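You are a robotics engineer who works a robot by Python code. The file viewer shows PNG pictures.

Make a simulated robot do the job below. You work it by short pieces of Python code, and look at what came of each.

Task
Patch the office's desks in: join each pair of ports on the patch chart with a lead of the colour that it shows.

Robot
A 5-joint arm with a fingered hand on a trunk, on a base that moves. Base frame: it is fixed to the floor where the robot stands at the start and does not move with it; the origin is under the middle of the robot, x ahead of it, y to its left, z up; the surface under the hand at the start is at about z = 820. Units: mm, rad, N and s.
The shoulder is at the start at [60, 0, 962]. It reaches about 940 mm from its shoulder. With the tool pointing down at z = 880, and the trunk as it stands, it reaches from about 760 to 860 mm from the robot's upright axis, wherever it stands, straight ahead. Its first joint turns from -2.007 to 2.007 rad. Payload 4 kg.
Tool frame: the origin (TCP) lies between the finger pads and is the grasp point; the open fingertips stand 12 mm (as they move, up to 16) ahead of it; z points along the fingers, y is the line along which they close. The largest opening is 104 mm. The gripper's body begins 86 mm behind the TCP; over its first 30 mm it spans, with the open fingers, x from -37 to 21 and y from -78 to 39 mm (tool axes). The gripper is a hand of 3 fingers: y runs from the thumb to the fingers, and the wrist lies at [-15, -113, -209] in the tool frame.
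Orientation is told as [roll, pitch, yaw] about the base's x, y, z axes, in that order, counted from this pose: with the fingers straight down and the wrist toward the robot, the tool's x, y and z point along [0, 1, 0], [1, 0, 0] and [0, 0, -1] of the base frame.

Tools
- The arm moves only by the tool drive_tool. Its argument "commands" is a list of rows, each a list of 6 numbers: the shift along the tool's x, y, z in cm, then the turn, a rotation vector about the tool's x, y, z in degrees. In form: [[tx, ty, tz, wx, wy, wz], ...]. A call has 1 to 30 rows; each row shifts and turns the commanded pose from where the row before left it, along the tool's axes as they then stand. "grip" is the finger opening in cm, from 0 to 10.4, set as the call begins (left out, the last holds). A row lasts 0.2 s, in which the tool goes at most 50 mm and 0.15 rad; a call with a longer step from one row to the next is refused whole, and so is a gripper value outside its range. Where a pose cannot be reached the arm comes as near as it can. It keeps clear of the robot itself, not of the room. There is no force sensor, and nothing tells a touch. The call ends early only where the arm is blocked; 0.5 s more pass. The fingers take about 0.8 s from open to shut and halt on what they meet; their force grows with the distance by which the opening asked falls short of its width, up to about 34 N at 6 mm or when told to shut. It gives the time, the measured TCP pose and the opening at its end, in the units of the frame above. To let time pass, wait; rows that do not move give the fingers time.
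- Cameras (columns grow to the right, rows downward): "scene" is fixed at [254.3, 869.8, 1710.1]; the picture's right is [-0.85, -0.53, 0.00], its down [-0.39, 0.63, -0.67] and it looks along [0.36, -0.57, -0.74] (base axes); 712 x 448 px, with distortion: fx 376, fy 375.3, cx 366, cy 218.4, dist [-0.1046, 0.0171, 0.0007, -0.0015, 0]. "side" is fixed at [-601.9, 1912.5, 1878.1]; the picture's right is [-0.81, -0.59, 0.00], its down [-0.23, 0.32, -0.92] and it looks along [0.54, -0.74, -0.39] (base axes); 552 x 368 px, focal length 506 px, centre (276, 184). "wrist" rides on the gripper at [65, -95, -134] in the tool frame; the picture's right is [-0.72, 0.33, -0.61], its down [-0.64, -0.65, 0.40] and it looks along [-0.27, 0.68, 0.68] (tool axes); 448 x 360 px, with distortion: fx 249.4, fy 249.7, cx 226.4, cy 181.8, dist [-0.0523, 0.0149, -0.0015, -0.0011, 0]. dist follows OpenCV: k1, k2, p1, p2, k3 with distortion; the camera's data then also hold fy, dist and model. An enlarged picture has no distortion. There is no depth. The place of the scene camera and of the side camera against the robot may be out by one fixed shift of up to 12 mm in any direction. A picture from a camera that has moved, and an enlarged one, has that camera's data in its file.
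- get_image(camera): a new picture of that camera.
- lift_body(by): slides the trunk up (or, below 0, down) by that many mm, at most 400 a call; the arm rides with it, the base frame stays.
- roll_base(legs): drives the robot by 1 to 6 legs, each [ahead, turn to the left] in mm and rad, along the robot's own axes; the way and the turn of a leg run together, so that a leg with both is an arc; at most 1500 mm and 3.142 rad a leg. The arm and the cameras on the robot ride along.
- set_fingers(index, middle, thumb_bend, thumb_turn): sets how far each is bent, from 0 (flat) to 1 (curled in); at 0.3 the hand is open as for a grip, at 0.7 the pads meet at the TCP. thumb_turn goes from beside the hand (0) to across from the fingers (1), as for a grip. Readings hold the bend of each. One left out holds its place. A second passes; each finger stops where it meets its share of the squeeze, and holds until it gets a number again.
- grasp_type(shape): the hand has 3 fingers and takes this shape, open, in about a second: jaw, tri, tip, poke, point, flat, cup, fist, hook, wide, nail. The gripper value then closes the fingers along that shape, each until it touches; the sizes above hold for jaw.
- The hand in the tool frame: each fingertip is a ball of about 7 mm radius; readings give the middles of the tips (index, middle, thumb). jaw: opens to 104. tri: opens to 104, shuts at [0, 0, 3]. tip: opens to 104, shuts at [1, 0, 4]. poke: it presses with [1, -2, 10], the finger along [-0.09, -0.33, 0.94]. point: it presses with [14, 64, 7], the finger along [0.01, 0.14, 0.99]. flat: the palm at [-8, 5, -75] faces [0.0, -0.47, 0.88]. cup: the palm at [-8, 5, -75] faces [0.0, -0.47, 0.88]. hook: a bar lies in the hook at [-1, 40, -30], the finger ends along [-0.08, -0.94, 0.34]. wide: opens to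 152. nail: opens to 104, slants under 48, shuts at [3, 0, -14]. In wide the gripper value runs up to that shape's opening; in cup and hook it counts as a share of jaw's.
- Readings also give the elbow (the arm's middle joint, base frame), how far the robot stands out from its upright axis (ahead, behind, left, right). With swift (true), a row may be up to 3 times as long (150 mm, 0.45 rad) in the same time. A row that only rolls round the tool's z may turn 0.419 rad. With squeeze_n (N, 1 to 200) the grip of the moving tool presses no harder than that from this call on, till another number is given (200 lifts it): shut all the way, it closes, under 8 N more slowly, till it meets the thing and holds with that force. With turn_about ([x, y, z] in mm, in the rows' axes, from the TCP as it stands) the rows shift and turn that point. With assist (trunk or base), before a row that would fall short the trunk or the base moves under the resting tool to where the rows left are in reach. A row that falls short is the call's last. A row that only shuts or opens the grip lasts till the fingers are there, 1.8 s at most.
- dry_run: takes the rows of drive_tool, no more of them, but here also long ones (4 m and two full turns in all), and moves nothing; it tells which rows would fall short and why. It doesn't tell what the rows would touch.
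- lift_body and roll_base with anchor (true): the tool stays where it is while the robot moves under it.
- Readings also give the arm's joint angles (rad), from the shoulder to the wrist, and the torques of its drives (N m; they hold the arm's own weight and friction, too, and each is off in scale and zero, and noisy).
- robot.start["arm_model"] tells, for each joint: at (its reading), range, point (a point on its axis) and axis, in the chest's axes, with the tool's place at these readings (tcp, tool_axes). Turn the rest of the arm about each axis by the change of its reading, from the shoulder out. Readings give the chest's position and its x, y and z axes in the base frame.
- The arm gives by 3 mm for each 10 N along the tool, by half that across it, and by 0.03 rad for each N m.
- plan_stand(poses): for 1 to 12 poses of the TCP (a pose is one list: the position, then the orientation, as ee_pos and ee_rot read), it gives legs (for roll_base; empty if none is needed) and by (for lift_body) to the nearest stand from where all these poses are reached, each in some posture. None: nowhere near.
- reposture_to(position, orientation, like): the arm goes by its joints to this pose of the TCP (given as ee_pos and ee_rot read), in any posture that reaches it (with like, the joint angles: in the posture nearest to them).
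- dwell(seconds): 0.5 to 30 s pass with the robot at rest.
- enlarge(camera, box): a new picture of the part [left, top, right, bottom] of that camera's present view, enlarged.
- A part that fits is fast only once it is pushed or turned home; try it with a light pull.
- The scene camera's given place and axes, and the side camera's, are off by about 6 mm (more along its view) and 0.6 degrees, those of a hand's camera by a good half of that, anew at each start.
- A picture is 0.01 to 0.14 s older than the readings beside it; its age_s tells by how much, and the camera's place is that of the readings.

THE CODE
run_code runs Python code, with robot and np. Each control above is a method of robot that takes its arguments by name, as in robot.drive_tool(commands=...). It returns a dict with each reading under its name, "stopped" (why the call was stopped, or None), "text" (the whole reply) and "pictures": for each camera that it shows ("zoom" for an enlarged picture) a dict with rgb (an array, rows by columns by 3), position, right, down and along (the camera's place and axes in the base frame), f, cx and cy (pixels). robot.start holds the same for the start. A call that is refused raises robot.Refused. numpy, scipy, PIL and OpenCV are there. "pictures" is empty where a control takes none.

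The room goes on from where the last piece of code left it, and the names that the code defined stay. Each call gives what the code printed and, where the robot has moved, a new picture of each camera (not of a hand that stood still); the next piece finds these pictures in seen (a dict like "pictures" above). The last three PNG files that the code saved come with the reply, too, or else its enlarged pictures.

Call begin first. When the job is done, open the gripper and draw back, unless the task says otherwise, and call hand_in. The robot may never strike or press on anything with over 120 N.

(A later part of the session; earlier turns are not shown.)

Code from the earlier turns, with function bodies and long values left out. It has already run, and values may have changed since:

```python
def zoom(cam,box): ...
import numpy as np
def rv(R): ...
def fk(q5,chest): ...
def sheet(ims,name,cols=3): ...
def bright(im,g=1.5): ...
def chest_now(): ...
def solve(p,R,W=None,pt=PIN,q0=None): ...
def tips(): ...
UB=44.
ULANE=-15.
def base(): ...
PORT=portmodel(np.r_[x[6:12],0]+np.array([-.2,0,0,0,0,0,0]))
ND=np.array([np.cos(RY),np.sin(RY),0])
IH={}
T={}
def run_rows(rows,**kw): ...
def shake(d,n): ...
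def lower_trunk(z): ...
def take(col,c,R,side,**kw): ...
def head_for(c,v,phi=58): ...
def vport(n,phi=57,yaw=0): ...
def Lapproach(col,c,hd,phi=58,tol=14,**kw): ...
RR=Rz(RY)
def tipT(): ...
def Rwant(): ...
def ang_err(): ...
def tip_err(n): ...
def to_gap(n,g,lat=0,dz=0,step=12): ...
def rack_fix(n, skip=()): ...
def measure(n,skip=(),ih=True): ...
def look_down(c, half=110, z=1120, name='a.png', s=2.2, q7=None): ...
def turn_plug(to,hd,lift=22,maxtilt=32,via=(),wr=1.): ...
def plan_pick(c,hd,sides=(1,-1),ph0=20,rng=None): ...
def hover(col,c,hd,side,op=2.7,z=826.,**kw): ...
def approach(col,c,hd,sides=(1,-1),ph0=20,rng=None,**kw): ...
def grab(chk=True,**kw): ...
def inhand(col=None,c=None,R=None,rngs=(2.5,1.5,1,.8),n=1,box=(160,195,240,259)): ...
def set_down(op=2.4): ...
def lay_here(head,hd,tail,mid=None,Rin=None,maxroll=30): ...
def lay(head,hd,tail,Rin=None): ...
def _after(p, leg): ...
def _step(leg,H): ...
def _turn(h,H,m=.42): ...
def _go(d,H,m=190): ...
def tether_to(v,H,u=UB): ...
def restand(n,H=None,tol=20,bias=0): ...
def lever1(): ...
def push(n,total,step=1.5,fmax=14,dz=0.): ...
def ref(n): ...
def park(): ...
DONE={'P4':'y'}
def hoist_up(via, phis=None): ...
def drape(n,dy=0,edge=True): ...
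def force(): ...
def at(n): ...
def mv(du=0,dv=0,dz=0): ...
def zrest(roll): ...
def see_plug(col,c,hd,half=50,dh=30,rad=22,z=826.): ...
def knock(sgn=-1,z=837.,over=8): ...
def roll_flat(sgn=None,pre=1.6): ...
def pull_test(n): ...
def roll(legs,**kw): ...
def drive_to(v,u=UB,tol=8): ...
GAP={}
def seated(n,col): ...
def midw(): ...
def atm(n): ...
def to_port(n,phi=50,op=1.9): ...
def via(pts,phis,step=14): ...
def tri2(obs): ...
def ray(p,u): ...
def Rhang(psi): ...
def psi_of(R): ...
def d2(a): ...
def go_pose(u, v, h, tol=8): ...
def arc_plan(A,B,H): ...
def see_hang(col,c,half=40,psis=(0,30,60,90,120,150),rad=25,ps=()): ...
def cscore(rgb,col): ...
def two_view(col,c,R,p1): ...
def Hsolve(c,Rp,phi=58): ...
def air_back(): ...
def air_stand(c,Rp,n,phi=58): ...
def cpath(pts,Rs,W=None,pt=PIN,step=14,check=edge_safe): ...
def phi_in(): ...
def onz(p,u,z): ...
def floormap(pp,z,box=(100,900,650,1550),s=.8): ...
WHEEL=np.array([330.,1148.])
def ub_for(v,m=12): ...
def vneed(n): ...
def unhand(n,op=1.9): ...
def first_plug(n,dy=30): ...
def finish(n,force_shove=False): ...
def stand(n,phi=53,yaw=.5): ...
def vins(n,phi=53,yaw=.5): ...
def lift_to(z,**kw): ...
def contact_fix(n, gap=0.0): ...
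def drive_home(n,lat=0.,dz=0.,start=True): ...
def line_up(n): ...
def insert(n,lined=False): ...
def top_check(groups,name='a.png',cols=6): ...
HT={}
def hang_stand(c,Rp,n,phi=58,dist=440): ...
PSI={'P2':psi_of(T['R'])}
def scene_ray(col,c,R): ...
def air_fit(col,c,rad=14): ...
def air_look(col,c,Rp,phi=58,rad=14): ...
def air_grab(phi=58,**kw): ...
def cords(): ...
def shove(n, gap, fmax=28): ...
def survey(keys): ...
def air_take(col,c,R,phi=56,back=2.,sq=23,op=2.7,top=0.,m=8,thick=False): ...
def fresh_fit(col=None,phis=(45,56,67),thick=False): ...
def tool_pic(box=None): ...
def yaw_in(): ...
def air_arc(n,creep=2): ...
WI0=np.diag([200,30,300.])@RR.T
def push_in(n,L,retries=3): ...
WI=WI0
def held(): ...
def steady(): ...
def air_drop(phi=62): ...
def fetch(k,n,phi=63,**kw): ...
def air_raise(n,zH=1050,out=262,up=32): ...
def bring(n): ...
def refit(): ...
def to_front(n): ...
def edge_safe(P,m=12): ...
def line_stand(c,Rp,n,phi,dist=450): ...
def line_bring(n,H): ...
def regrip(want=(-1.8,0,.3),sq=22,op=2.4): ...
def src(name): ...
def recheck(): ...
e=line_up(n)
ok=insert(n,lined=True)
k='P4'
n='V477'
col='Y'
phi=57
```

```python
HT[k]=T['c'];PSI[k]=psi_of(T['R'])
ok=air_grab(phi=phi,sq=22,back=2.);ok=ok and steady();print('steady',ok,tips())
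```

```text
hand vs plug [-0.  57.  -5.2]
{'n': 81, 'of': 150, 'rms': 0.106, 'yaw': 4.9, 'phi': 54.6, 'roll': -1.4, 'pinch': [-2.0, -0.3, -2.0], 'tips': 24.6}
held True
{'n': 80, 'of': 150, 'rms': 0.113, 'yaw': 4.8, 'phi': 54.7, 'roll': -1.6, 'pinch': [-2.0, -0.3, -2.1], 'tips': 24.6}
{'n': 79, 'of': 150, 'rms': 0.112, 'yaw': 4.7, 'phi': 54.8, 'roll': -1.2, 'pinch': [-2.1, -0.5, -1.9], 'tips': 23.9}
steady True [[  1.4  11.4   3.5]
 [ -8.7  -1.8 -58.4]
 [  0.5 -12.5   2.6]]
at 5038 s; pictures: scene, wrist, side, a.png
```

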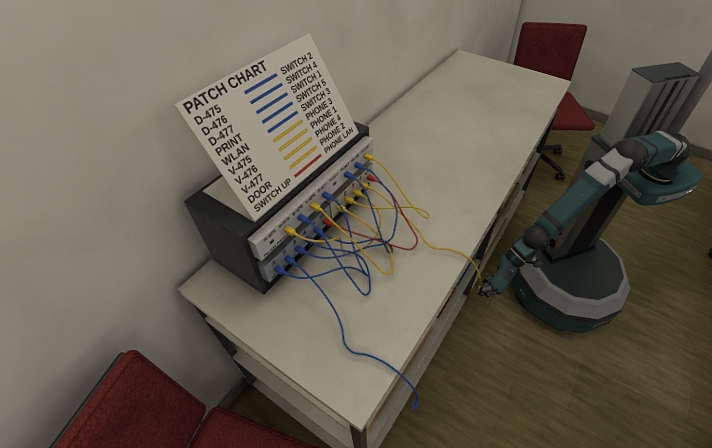

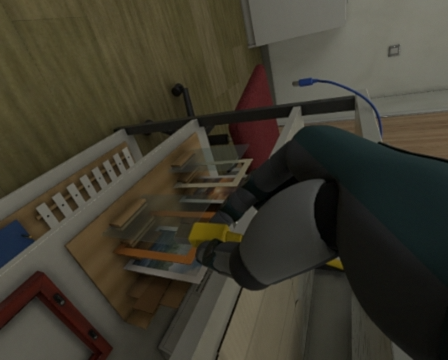

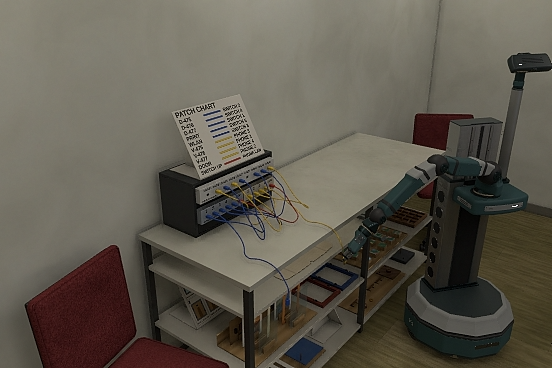

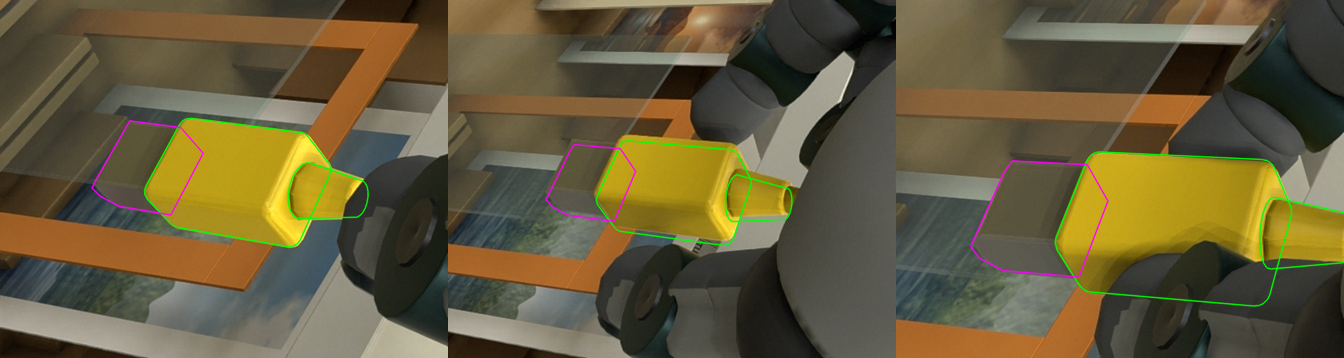

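```python
air_raise(n);ok=refit();print(ok);sheet([bright(zoom('scene',[260,130,520,400])['rgb']),T['im4']],'c.png',2)
```

```text
H [508. 151.] C [508. 151.] r 890 plug [ 88.4 -31.9  -6.2]
{'n': 84, 'of': 153, 'rms': 0.108, 'yaw': 3.1, 'phi': 51.5, 'roll': 1.1, 'pinch': [-2.5, -0.2, -1.2], 'tips': 23.7}
True
at 5048 s; pictures: scene, wrist, side, c.png
```

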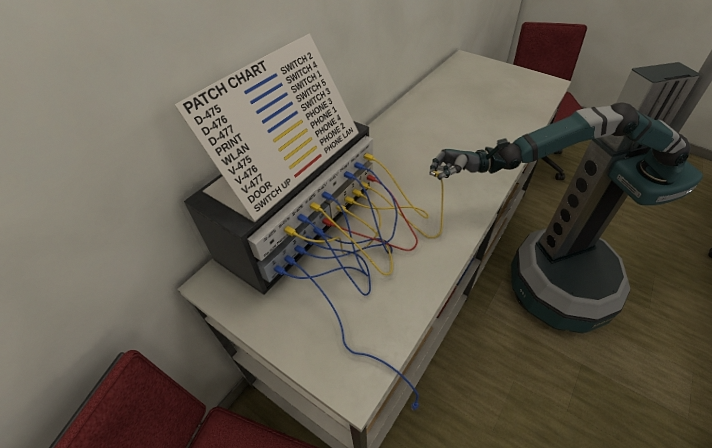

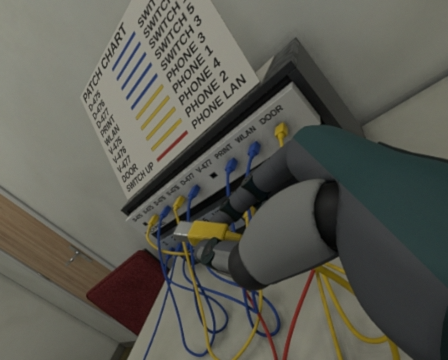

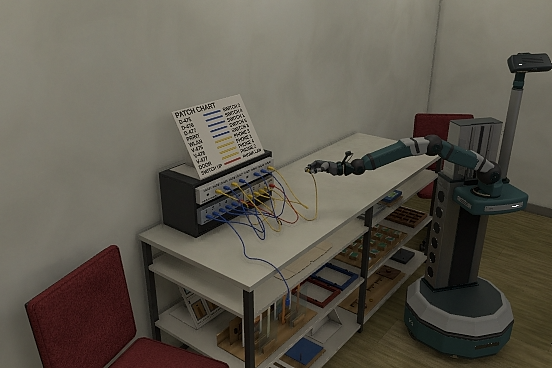

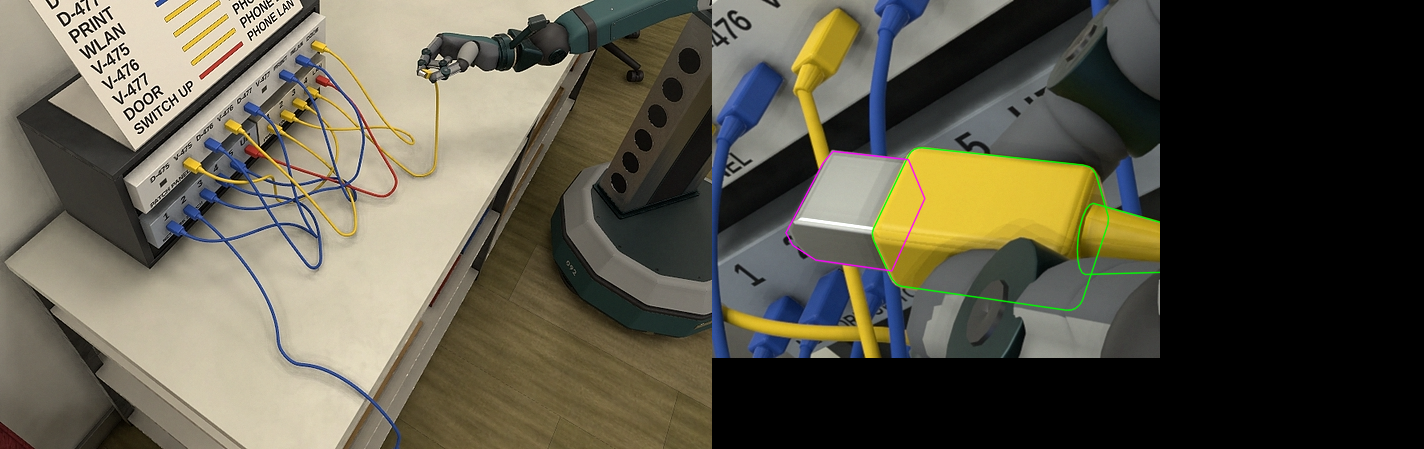

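```python
air_arc(n,creep=3);to_front(n);print(refit(),np.round(vneed(n)),ang_err());sheet([bright(zoom('scene',[260,130,520,400])['rgb']),T['im4']],'c.png',2)
```

```text
arc end [  0.11 868.35   0.62] want 44 897
{'n': 82, 'of': 149, 'rms': 0.094, 'yaw': 1.1, 'phi': 51.5, 'roll': 2.2, 'pinch': [-2.9, 0.5, -1.3], 'tips': 23.3}
[ 43.24 897.55   0.  ] True [858. 619. -46.]
{'n': 84, 'of': 150, 'rms': 0.085, 'yaw': -0.3, 'phi': 52.0, 'roll': 0.5, 'pinch': [-2.6, -0.4, -2.8], 'tips': 23.2}
True [821. 597. -44.] [ 0.7  0.6 -7.8]
at 5087 s; pictures: scene, wrist, side, c.png
```

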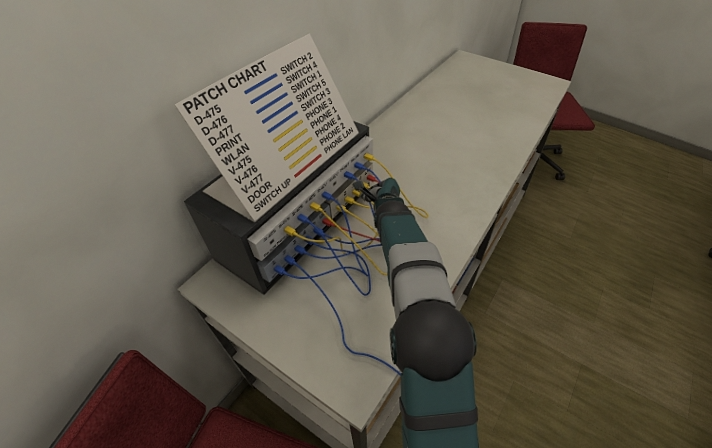

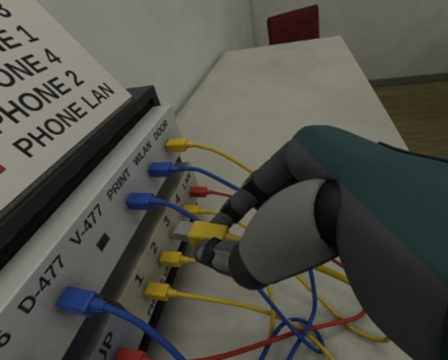

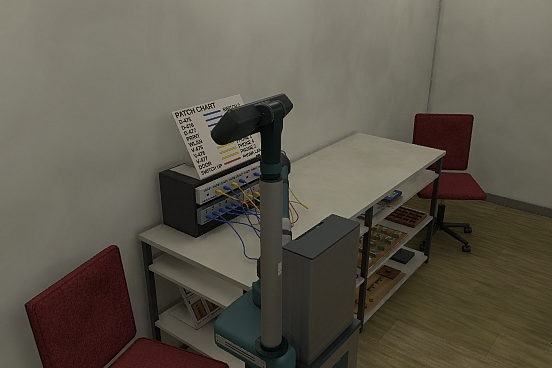

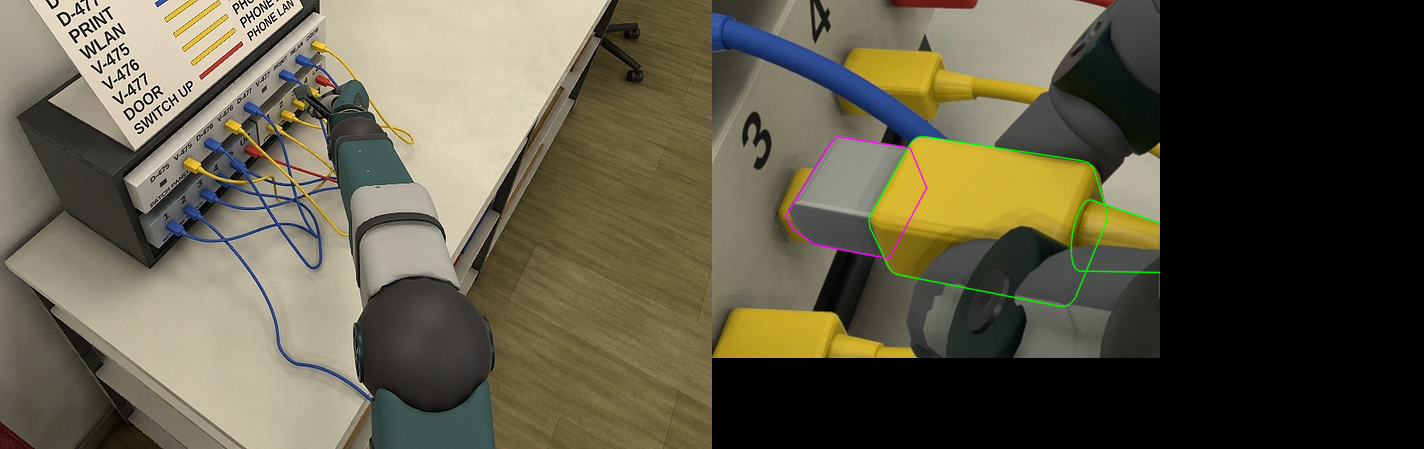

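```python
def pred(n,g=0):
    q,ep,er=solve(PORT[n]-ND*g,Rwant(),WI,pt=tipT());cc,dR=chest_now();B=fk(q,cc)[1]@dR
    return np.round(np.degrees(RR.T@rv(B@IH['R']@RR.T)),1),np.round(ep,1)
print(pred(n,15),pred(n,-12))
```

```text
(array([-0.2,  9.5, -0.2]), array([0., 0., 0.])) (array([-0.1,  7. , -0.1]), array([0., 0., 0.]))
at 5087 s; pictures: none, as the robot has not moved
```

```python
WI=np.diag([200,70,300.])@RR.T
print(pred(n,15),pred(n,-12))
e=line_up(n);print(ang_err(),T['lu'],held())
```

```text
(array([-0.7,  7.7, -0.9]), array([0., 0., 0.])) (array([-0.6,  5.6, -0.7]), array([0., 0., 0.]))
V477 tip [-46.33   0.83   2.39] ang [1.1 9.8 0.9] off [ 0.   1.1 -0.5] ['V477'] [62, 0.092, 1.9, 51.6, 3.0, [-2.2, -0.3, -3.7]]
V477 tip [-14.72   1.35  -0.47] ang [-1.6  0.4  0.8] off [-0.3 -1.2 -0. ] ['V477'] [62, 0.07, 3.0, 49.4, 2.1, [-3.2, -0.4, -1.7]]
V477 tip [-11.88  -0.71  -0.94] ang [-1.6  1.1  0.7] off [0.5 0.8 0.9] ['V477'] [60, 0.076, 3.0, 50.1, 2.0, [-3.2, -0.4, -1.9]]
V477 tip [-10.55  -0.59   0.01] ang [-1.7  1.7  0.5] off [-0.1 -0.4  0. ] ['V477'] [61, 0.076, 2.8, 50.8, 1.9, [-3.1, -0.5, -2.1]]
[-1.7  1.7  0.5] [-0.2  0. ] True
at 5090 s; pictures: scene, wrist, side, b.png
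```

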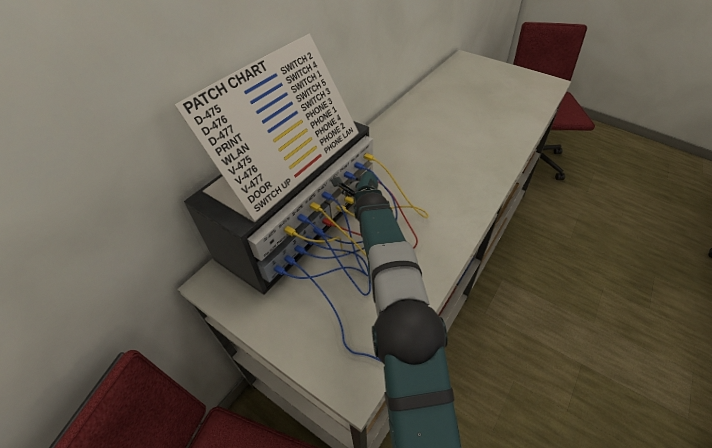

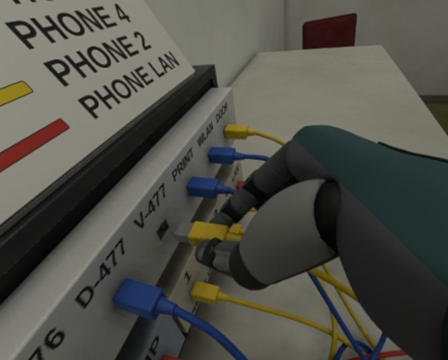

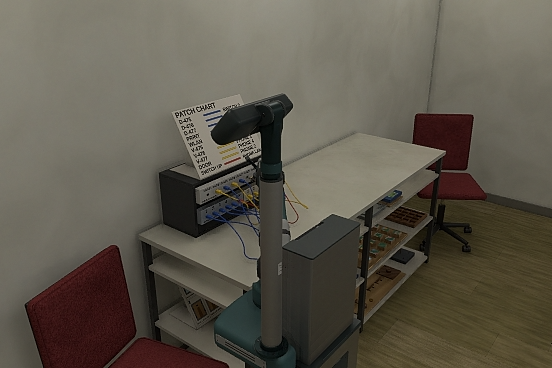

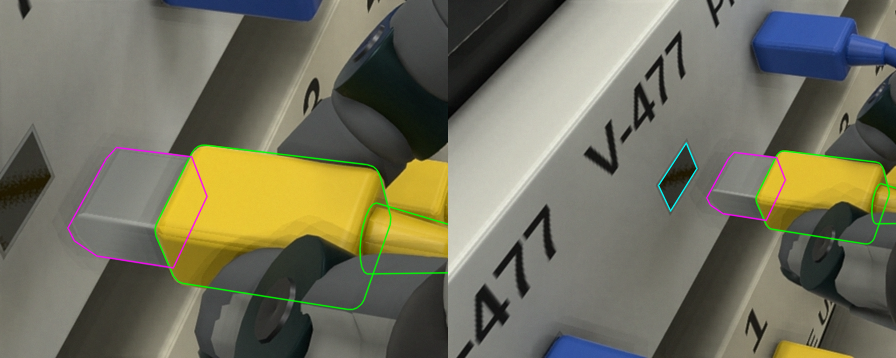

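```python
mv(-e[0]-3.,-T['lu'][0],-T['lu'][1])
try: ok=insert(n,lined=True)
finally: WI=WI0
print(ok,list(DONE))
```

```text
-31.2/-0.9/-3.0:1 -29.7/-2.5/-1.5:0 -28.2/-2.6/-2.1:2 -27.9/-2.9/-1.7:3 -27.8/-3.0/-2.7:6 -27.5/-2.9/-3.0:8 -27.5/-2.8/-2.9:7 -28.4/-1.4/-0.8:5 -27.4/-0.4/-1.0:1 [fix 0.1 -0.8 18] -30.4/-0.3/-1.1:0 -27.2/-1.4/-2.6:0 -26.9/-0.4/-1.5:1 -26.4/-0.3/-0.9:1 -25.4/-0.4/-0.5:2 -24.9/-1.9/-1.7:5 -23.5/-2.4/-1.7:7 -23.1/-1.6/-3.0:9 -22.2/-1.0/-2.2:7 -22.0/-0.9/-2.2:9 -21.7/-0.8/-2.3:12 -20.8/-0.6/-2.3:13 -20.3/-0.7/-2.2:14 -19.9/-1.0/-2.2:16 -19.3/0.7/-2.0:18 | full -15.5
V477 gap 3.6 [-0.   0.1] [ 0.9 -0.7  0. ] {'n': 115, 'of': 158, 'rms': 0.16} []
-38.4/-0.7/-3.1:2 -39.1/1.6/-2.1:3 -37.7/1.0/-1.3:3 -34.6/0.7/-2.9:2 -34.2/-1.2/-0.3:4 -34.3/-1.0/-1.3:7 -34.2/-0.9/-1.2:9 -32.4/-1.3/0.2:12 -33.0/-0.7/-1.1:12 -31.4/-0.0/0.0:12 -29.0/-0.6/0.1:14 -28.9/-0.5/-0.9:14 -29.4/-1.2/0.2:17 -28.7/0.3/0.4:14 -28.5/0.2/0.9:14 -28.2/-0.9/-0.1:15 -27.0/-0.2/-0.1:16 23.9
V477 gap -0.2 [ 0.7 -0.4] [-0.7 -1.5  0.3] {'n': 115, 'of': 157, 'rms': 0.22} []
True ['P4', 'P3', 'P2', 'P1', 'UP', 'LAN', 'S5', 'S4', 'S3', 'S2', 'S1', 'DOOR', 'V475', 'WLAN', 'D477', 'D476', 'PRINT', 'V476', 'V477']
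at 5137 s; pictures: scene, wrist, side, b.png
```

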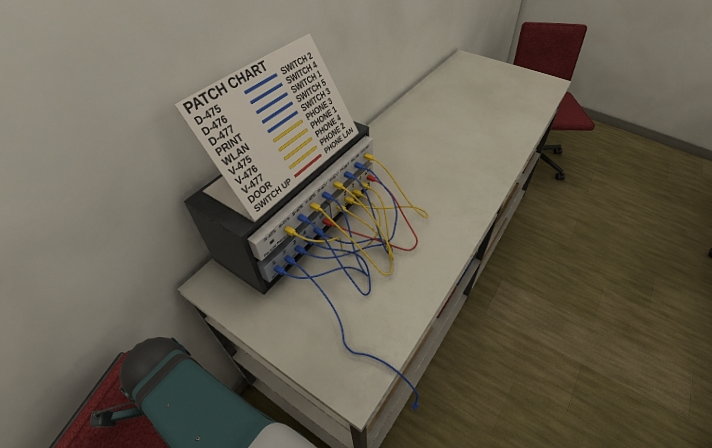

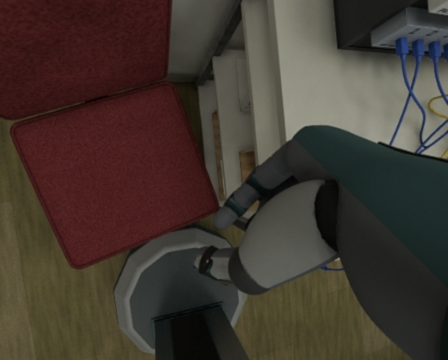

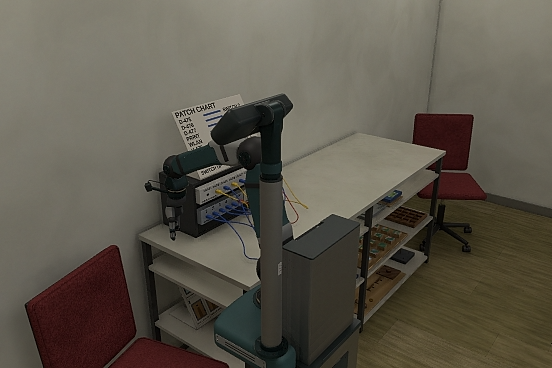

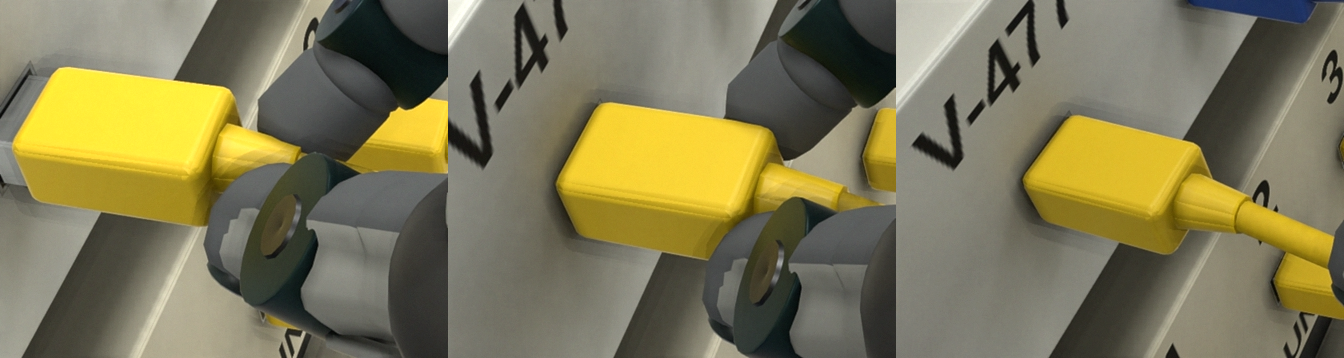

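```python
roll([[-200,0]])
k='S2';n='D475'
print(stand(n),stand(n,60,2),stand(n,63,0),WHEEL,UB,vins(n,55,2))
ok=fetch(k,n,64)
```

```text
(7.181486663935118, 1120.3556977390836) (8.736431420657311, 1105.9795347043137) (25.912172477054582, 1036.167119538235) [ 330. 1148.] 44.0 1130.6533706821801
stand [-56.  33.] 505 [134.  54. -88.] [500. 568.] 772
[285.6 590.8] 702.4 {'n': 120, 'of': 128, 'rms': 0.089, 'q': 0.013, 'psi': 156, 'nose': [0.01, 0.02, -1.0], 'alt': [(156, 0.013), (65, 0.035)], 'k': 2.2, 'miss': 1.5, 'good': True, 'sn': 83} hand [ 0.  64.  18.9]
stand [-153.  218.] 430 [120.  36. -73.] [501. 594.] 754
[285.2 591.9] 701.4 {'n': 135, 'of': 141, 'rms': 0.073, 'q': 0.009, 'psi': 155, 'nose': [-0.01, 0.0, -1.0], 'alt': [(155, 0.009), (155, 0.009)], 'k': -1.3, 'miss': 0.7, 'good': True, 'sn': 83} hand [-0. 64. -0.]
hand vs plug [-0. 64. -0.]
{'n': 70, 'of': 144, 'rms': 0.075, 'yaw': 2.7, 'phi': 63.5, 'roll': 2.4, 'pinch': [-1.9, 0.0, -0.5], 'tips': 24.3}
held True
{'n': 72, 'of': 144, 'rms': 0.081, 'yaw': 2.6, 'phi': 63.6, 'roll': 2.4, 'pinch': [-1.9, 0.0, -0.5], 'tips': 24.3}
{'n': 70, 'of': 143, 'rms': 0.075, 'yaw': 2.5, 'phi': 63.5, 'roll': 2.6, 'pinch': [-1.9, 0.0, -0.5], 'tips': 24.3}
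steady True [[  1.   12.1   3.4]
 [ -8.4  -2.2 -58.7]
 [  0.6 -12.1   1.8]]
at 5194 s; pictures: scene, wrist, side, a.png
```

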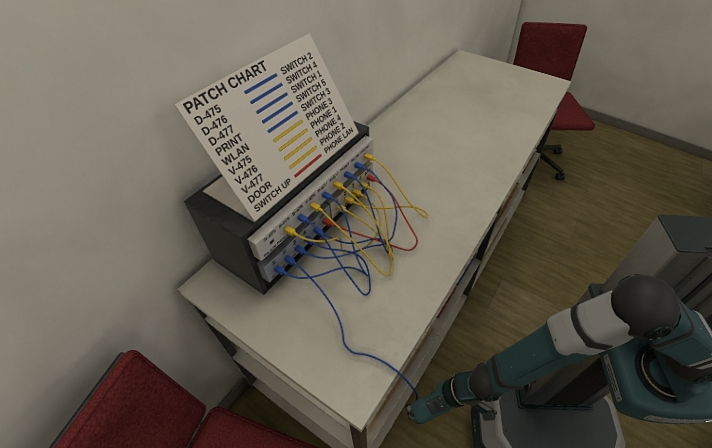

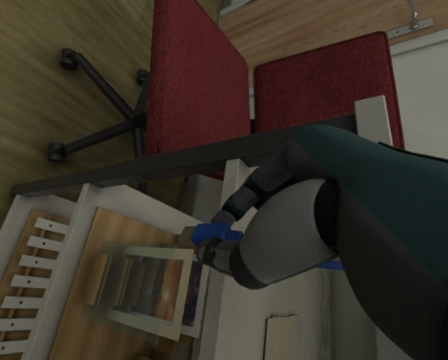

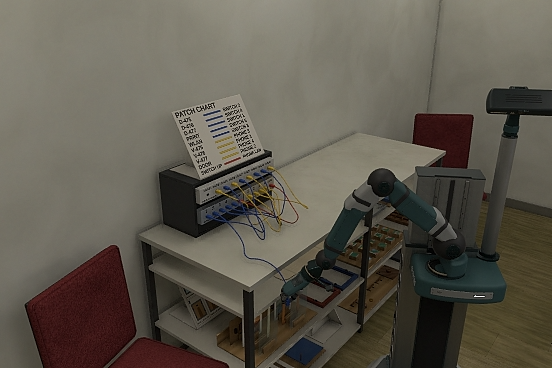

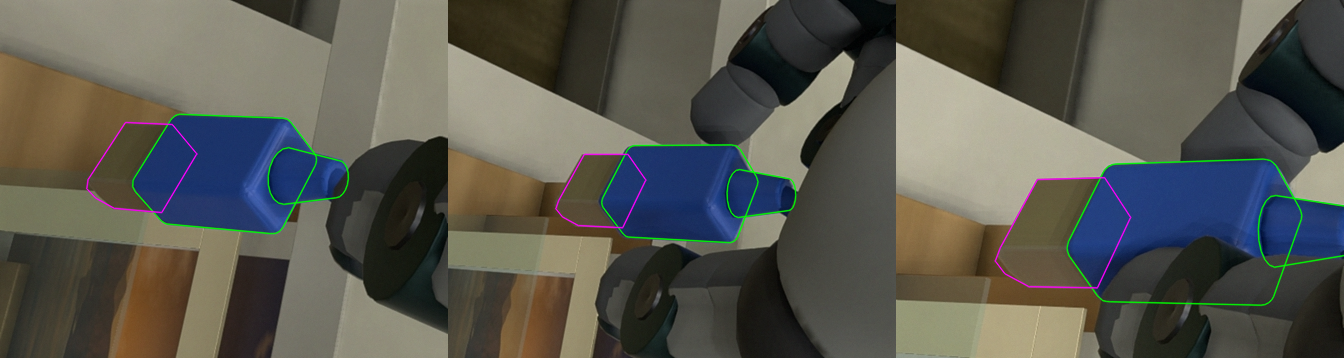

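```python
air_raise(n);ok=refit();print(ok);sheet([bright(zoom('scene',[230,130,490,400])['rgb']),T['im4']],'c.png',2)
print(stand(n,max(phi_in()-3,46),float(np.clip(yaw_in()-1.5,0,4))),T['arc'])
```

```text
H [503. 600.] C [503. 600.] r 760 plug [ 62.3 -32.1  -0.2]
{'n': 74, 'of': 142, 'rms': 0.069, 'yaw': 2.4, 'phi': 63.9, 'roll': 1.9, 'pinch': [-2.1, -0.1, -0.7], 'tips': 23.7}
True
(14.774278867713292, 1073.1084468272302) (np.float64(759.5429618667589), array([502.66, 599.63]))
at 5204 s; pictures: scene, wrist, side, c.png
```

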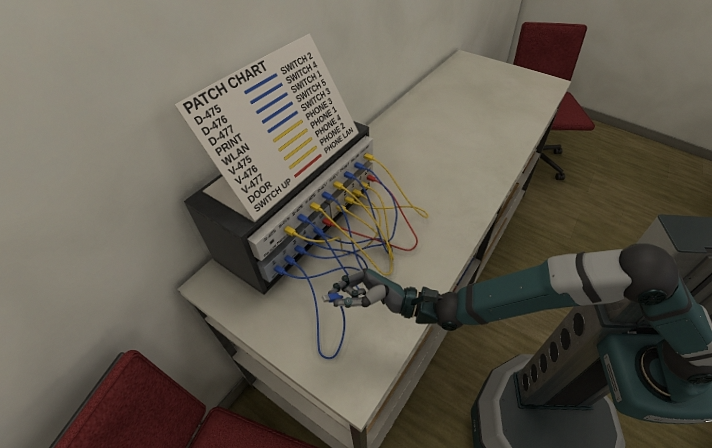

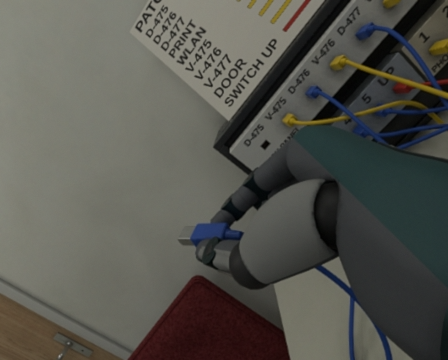

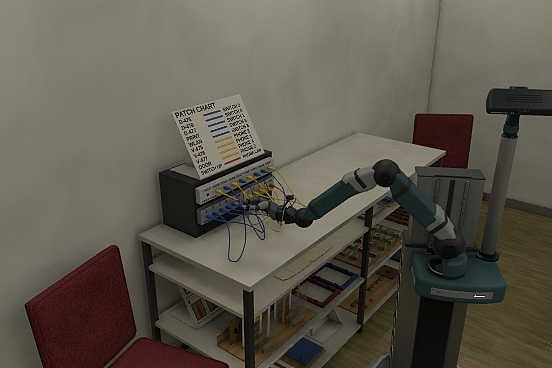

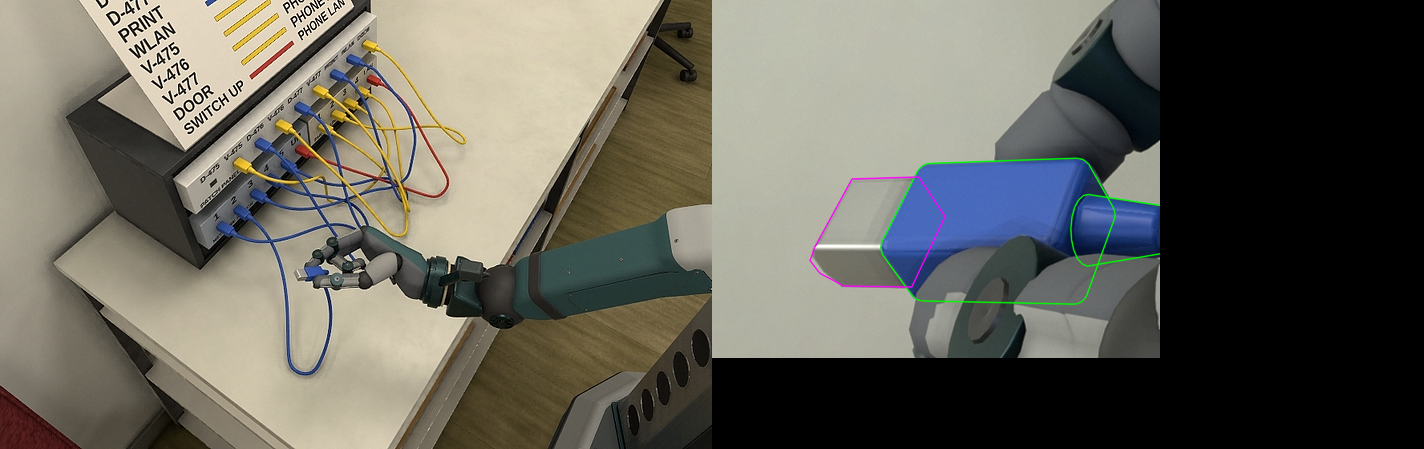

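```python
air_arc(n,creep=2);to_front(n);print(refit(),np.round(vneed(n)),ang_err(),pred(n,15),pred(n,-12));sheet([bright(zoom('scene',[230,130,490,400])['rgb']),T['im4']],'c.png',2)
```

```text
arc end [ -96.33 1063.33    0.9 ] want 16 1066
{'n': 56, 'of': 156, 'rms': 0.207, 'yaw': 12.2, 'phi': 47.0, 'roll': -0.1, 'pinch': [-2.2, 0.7, -1.2], 'tips': 22.3}
[  16.47 1063.29   -0.01] True [1414.  884.  -56.]
{'n': 75, 'of': 144, 'rms': 0.102, 'yaw': 2.6, 'phi': 63.2, 'roll': 1.4, 'pinch': [-2.0, 0.0, -1.2], 'tips': 22.3}
True [1072.  602.  -42.] [ 0.3 13.1  0.8] (array([-0. ,  0.9, -0. ]), array([ 0.,  0., -0.])) (array([ 0.1, -3.4,  0.2]), array([-0., -0.,  0.]))
at 5230 s; pictures: scene, wrist, side, c.png
```

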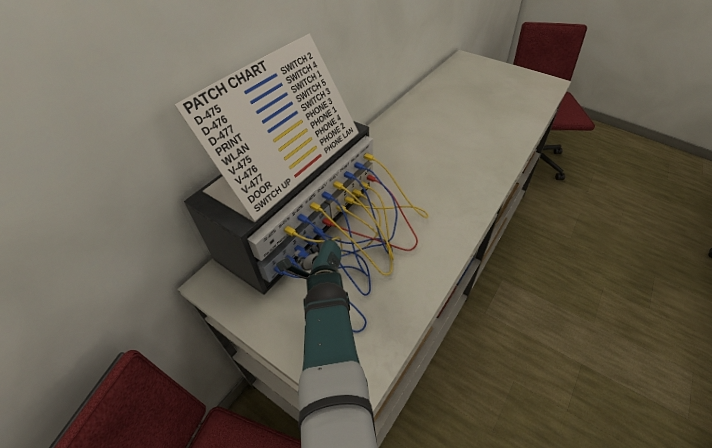

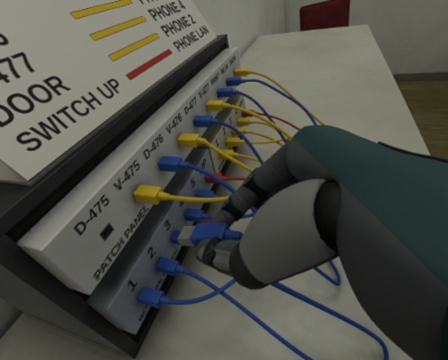

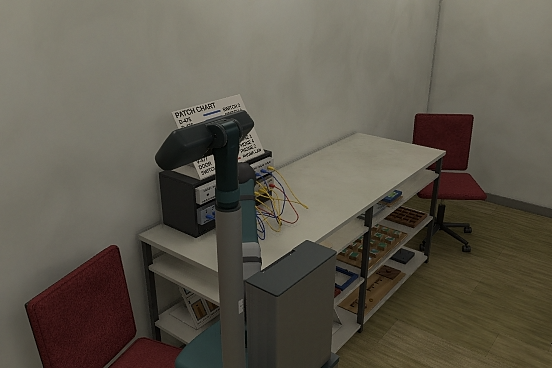

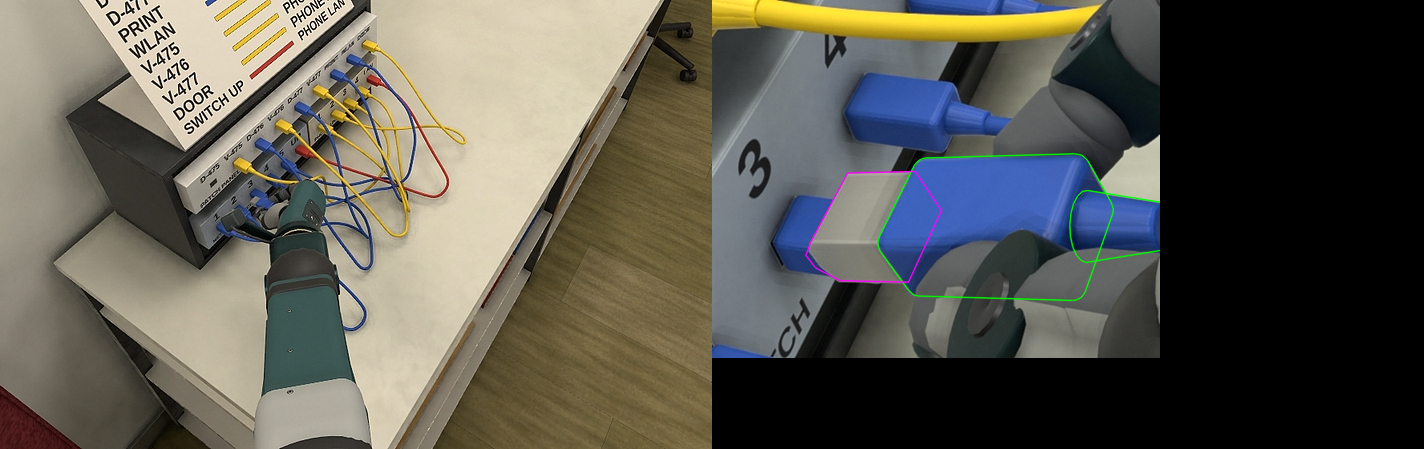

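```python
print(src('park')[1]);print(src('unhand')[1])
e=line_up(n);print(ang_err(),T['lu'],held())
```

```text
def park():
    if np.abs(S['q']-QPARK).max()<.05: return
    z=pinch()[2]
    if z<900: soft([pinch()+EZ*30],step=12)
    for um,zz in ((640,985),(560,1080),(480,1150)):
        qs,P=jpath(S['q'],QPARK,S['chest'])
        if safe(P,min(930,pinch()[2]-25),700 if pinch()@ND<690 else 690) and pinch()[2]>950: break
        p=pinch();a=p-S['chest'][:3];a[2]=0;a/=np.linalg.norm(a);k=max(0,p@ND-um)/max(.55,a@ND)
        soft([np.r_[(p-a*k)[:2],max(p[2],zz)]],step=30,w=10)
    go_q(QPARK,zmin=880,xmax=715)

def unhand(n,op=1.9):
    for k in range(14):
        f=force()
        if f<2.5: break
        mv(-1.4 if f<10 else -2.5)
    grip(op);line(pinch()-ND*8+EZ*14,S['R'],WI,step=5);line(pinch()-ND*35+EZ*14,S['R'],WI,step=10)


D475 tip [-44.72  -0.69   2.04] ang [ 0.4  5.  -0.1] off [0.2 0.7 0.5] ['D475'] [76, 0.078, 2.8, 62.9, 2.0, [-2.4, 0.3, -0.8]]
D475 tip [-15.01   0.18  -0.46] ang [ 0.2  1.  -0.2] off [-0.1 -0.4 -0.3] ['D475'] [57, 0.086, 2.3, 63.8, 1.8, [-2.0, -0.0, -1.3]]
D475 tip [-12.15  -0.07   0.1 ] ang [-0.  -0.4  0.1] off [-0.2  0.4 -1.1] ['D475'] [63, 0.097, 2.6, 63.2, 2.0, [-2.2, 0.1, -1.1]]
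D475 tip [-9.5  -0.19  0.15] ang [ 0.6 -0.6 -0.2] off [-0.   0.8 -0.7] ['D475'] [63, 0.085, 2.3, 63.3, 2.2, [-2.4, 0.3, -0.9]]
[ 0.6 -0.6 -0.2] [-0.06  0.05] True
at 5234 s; pictures: scene, wrist, side, b.png
```

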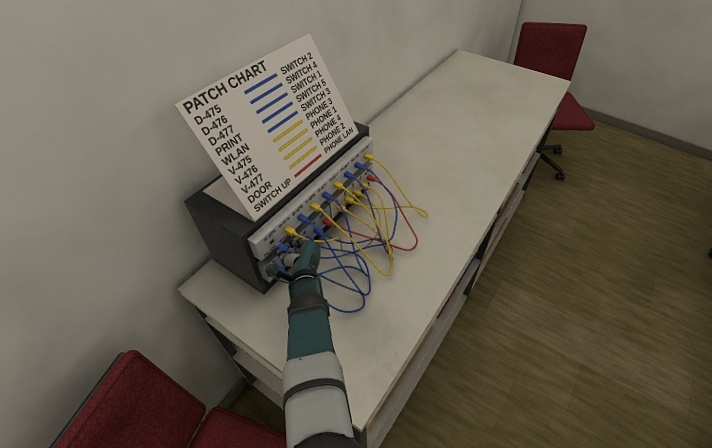

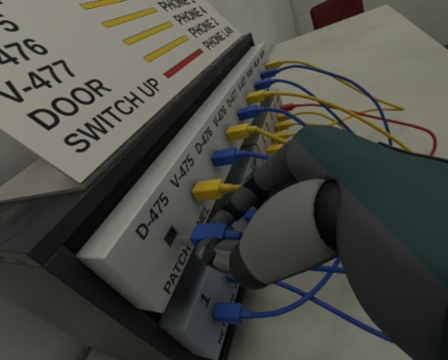

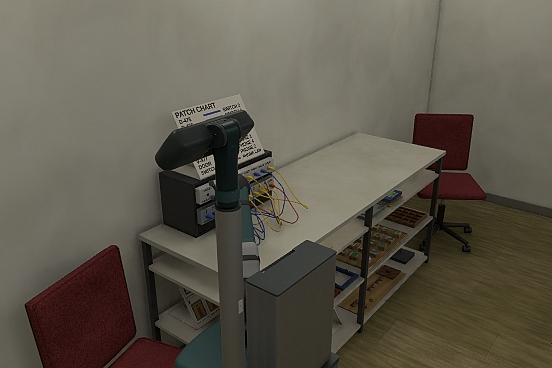

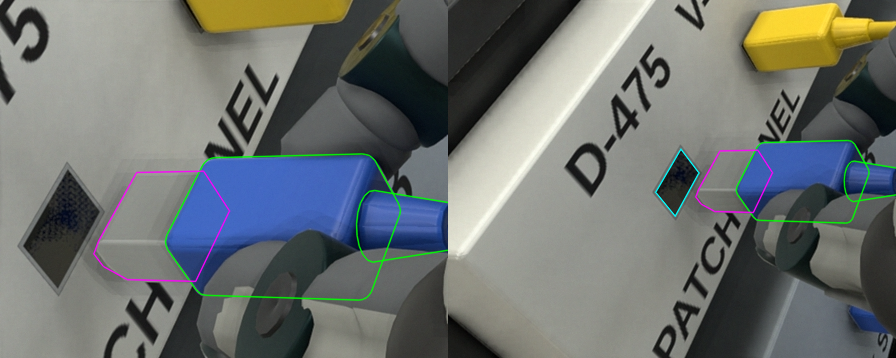

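```python
mv(-e[0]-3.,-T['lu'][0],-T['lu'][1])
ok=insert(n,lined=True)
print(ok,len(DONE),GAP)
```

```text
-28.7/-1.2/-1.8:0 -26.8/0.3/-2.0:0 -26.1/-1.0/-1.3:2 -24.7/-0.7/-3.0:3 -24.1/-0.2/0.3:3 -23.6/0.1/-0.2:5 -23.5/-1.1/-2.2:7 -22.5/0.1/-1.4:6 -22.0/-0.3/-1.3:7 -21.6/-0.9/-2.2:11 -21.4/-1.2/-2.3:11 -19.1/-0.5/-1.2:10 -18.8/-2.6/-0.9:12 -18.5/-2.4/-1.2:13 -17.8/-0.3/-1.3:16 | full -14.6
D475 gap 4.4 [ 0.6 -0.3] [ 0.6 -0.9  0.1] {'n': 99, 'of': 149, 'rms': 0.234} []
-40.2/0.6/-0.3:2 -38.7/1.9/-2.2:4 -38.3/0.2/-1.7:4 -36.4/-0.6/-0.5:4 -35.5/1.3/-0.8:5 -35.5/-1.2/0.1:7 -35.7/0.3/-0.6:10 -33.6/0.4/0.9:10 -32.3/-1.0/-0.8:9 -30.3/0.5/-0.3:10 -30.3/0.6/-0.6:13 -29.5/-0.6/-0.7:15 -29.4/-0.7/-0.8:15 -29.1/-0.3/-0.6:19 20.2
D475 gap -1.1 [ 0.2 -0. ] [ 0.9 -1.3  0. ] {'n': 111, 'of': 149, 'rms': 0.215} []
True 20 {'P1': 0.2787255284944852, 'UP': -0.2411634914724914, 'LAN': -1.554567602666701, 'S5': 0.06294537682849999, 'S4': -0.33595544074274386, 'S3': 0.031188839036433436, 'S2': 0.7241193084020008, 'S1': 0.2113162438831786, 'DOOR': -0.23233497202341447, 'V475': 1.0170538862643816, 'WLAN': -1.1337861101919646, 'D477': -0.3682673299798047, 'D476': -0.48790544010386405, 'PRINT': -1.0976614674214442, 'V476': -0.3721152861406285, 'V477': -0.1502773224494245, 'D475': -1.0971588435509716}
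at 5272 s; pictures: scene, wrist, side, b.png
```

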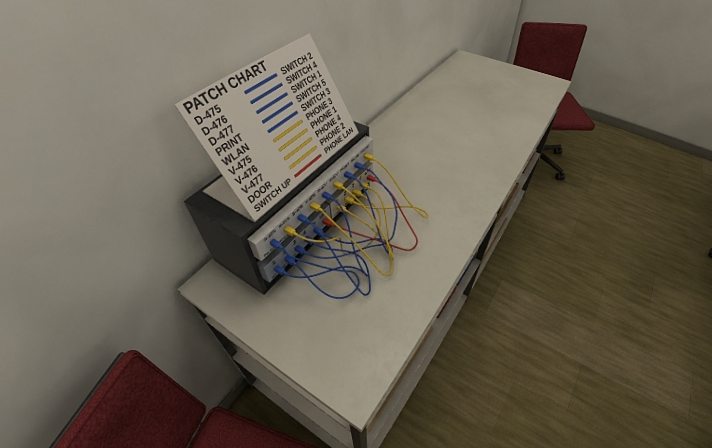

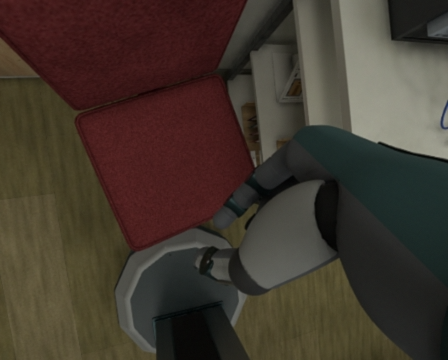

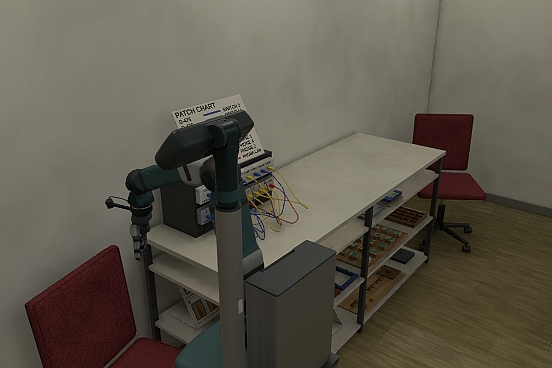

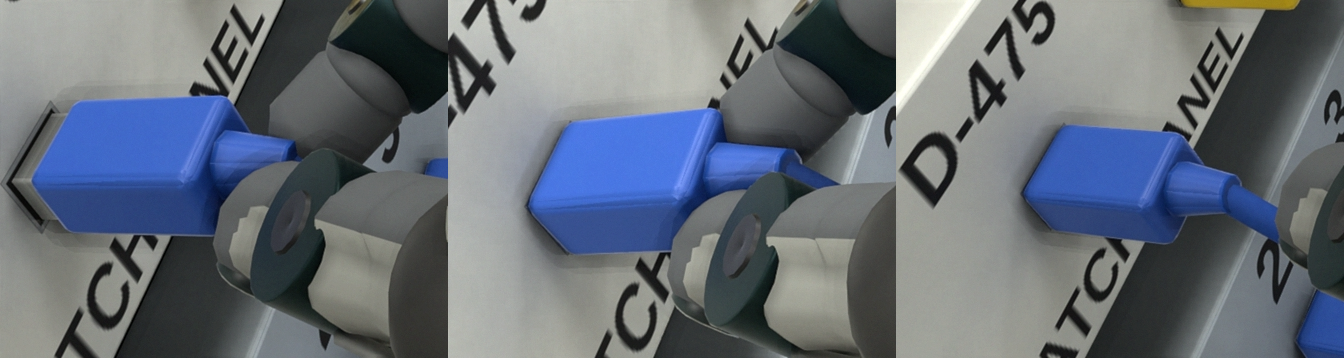

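```python
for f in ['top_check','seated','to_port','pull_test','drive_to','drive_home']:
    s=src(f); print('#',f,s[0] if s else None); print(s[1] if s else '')
print(stand('V475'),stand('V475',54),base())
```

```text
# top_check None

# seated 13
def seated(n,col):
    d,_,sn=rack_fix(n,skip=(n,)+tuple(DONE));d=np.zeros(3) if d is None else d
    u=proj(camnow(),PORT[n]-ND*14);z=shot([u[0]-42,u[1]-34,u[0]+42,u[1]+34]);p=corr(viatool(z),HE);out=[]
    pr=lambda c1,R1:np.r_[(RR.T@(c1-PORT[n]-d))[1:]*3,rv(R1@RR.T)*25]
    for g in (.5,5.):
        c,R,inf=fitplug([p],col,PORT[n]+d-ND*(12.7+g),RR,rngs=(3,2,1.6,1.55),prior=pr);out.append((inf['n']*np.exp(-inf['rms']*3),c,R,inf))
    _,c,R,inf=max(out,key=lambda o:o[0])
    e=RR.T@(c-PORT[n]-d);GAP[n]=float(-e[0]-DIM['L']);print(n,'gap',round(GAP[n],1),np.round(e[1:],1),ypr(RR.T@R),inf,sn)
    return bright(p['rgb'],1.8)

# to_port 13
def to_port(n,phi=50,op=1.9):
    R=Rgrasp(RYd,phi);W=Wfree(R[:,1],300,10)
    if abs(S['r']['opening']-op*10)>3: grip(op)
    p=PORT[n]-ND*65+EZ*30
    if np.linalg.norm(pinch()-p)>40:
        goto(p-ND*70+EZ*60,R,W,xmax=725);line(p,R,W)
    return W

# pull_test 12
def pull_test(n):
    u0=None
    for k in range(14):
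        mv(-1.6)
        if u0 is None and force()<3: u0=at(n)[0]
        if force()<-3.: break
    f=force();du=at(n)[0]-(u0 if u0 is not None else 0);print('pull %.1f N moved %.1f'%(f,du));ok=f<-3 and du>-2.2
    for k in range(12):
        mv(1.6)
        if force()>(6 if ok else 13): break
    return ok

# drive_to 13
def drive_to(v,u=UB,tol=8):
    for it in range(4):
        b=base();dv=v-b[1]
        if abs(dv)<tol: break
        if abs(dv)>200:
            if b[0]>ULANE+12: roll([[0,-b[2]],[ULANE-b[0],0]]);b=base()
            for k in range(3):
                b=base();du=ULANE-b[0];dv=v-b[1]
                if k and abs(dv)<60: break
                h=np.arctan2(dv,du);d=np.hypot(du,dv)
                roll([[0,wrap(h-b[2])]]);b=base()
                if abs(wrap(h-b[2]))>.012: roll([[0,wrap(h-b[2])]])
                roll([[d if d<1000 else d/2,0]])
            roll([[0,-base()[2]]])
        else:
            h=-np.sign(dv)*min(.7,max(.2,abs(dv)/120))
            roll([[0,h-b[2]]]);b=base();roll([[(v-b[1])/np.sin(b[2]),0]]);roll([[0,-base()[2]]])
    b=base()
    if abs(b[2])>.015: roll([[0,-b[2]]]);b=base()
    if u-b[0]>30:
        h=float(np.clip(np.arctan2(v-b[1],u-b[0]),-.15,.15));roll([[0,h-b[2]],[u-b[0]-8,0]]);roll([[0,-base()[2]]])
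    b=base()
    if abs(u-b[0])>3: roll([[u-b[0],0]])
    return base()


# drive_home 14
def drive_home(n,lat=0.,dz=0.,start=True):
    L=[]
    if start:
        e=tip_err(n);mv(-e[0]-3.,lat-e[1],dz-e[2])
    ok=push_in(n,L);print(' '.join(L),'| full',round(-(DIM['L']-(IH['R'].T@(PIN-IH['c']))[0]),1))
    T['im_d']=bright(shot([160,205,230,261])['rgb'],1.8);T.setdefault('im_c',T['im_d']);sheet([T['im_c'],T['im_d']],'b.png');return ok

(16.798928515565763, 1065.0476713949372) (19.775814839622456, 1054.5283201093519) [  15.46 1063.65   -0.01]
at 5272 s; pictures: none, as the robot has not moved
```

```python
n='V475';IH['col']='y'
shove(n,1.5);park()
```

```text
-34.8/2.2/-1.3:1 -34.4/0.7/-0.4:4 -34.5/-0.0/-0.7:3 -32.5/0.8/-0.4:5 -32.5/1.2/-0.5:6 -31.4/-0.8/-0.7:7 -31.3/-0.8/-0.7:11 -31.5/-0.9/-1.0:13 -29.7/-0.8/-0.6:16 -29.5/-0.6/-0.5:18 -26.8/-0.4/0.4:14 22.7
V475 gap -0.6 [ 0.9 -0.5] [ 0.  -1.1  0.4] {'n': 116, 'of': 158, 'rms': 0.306} []
at 5302 s; pictures: scene, wrist, side, b.png
```

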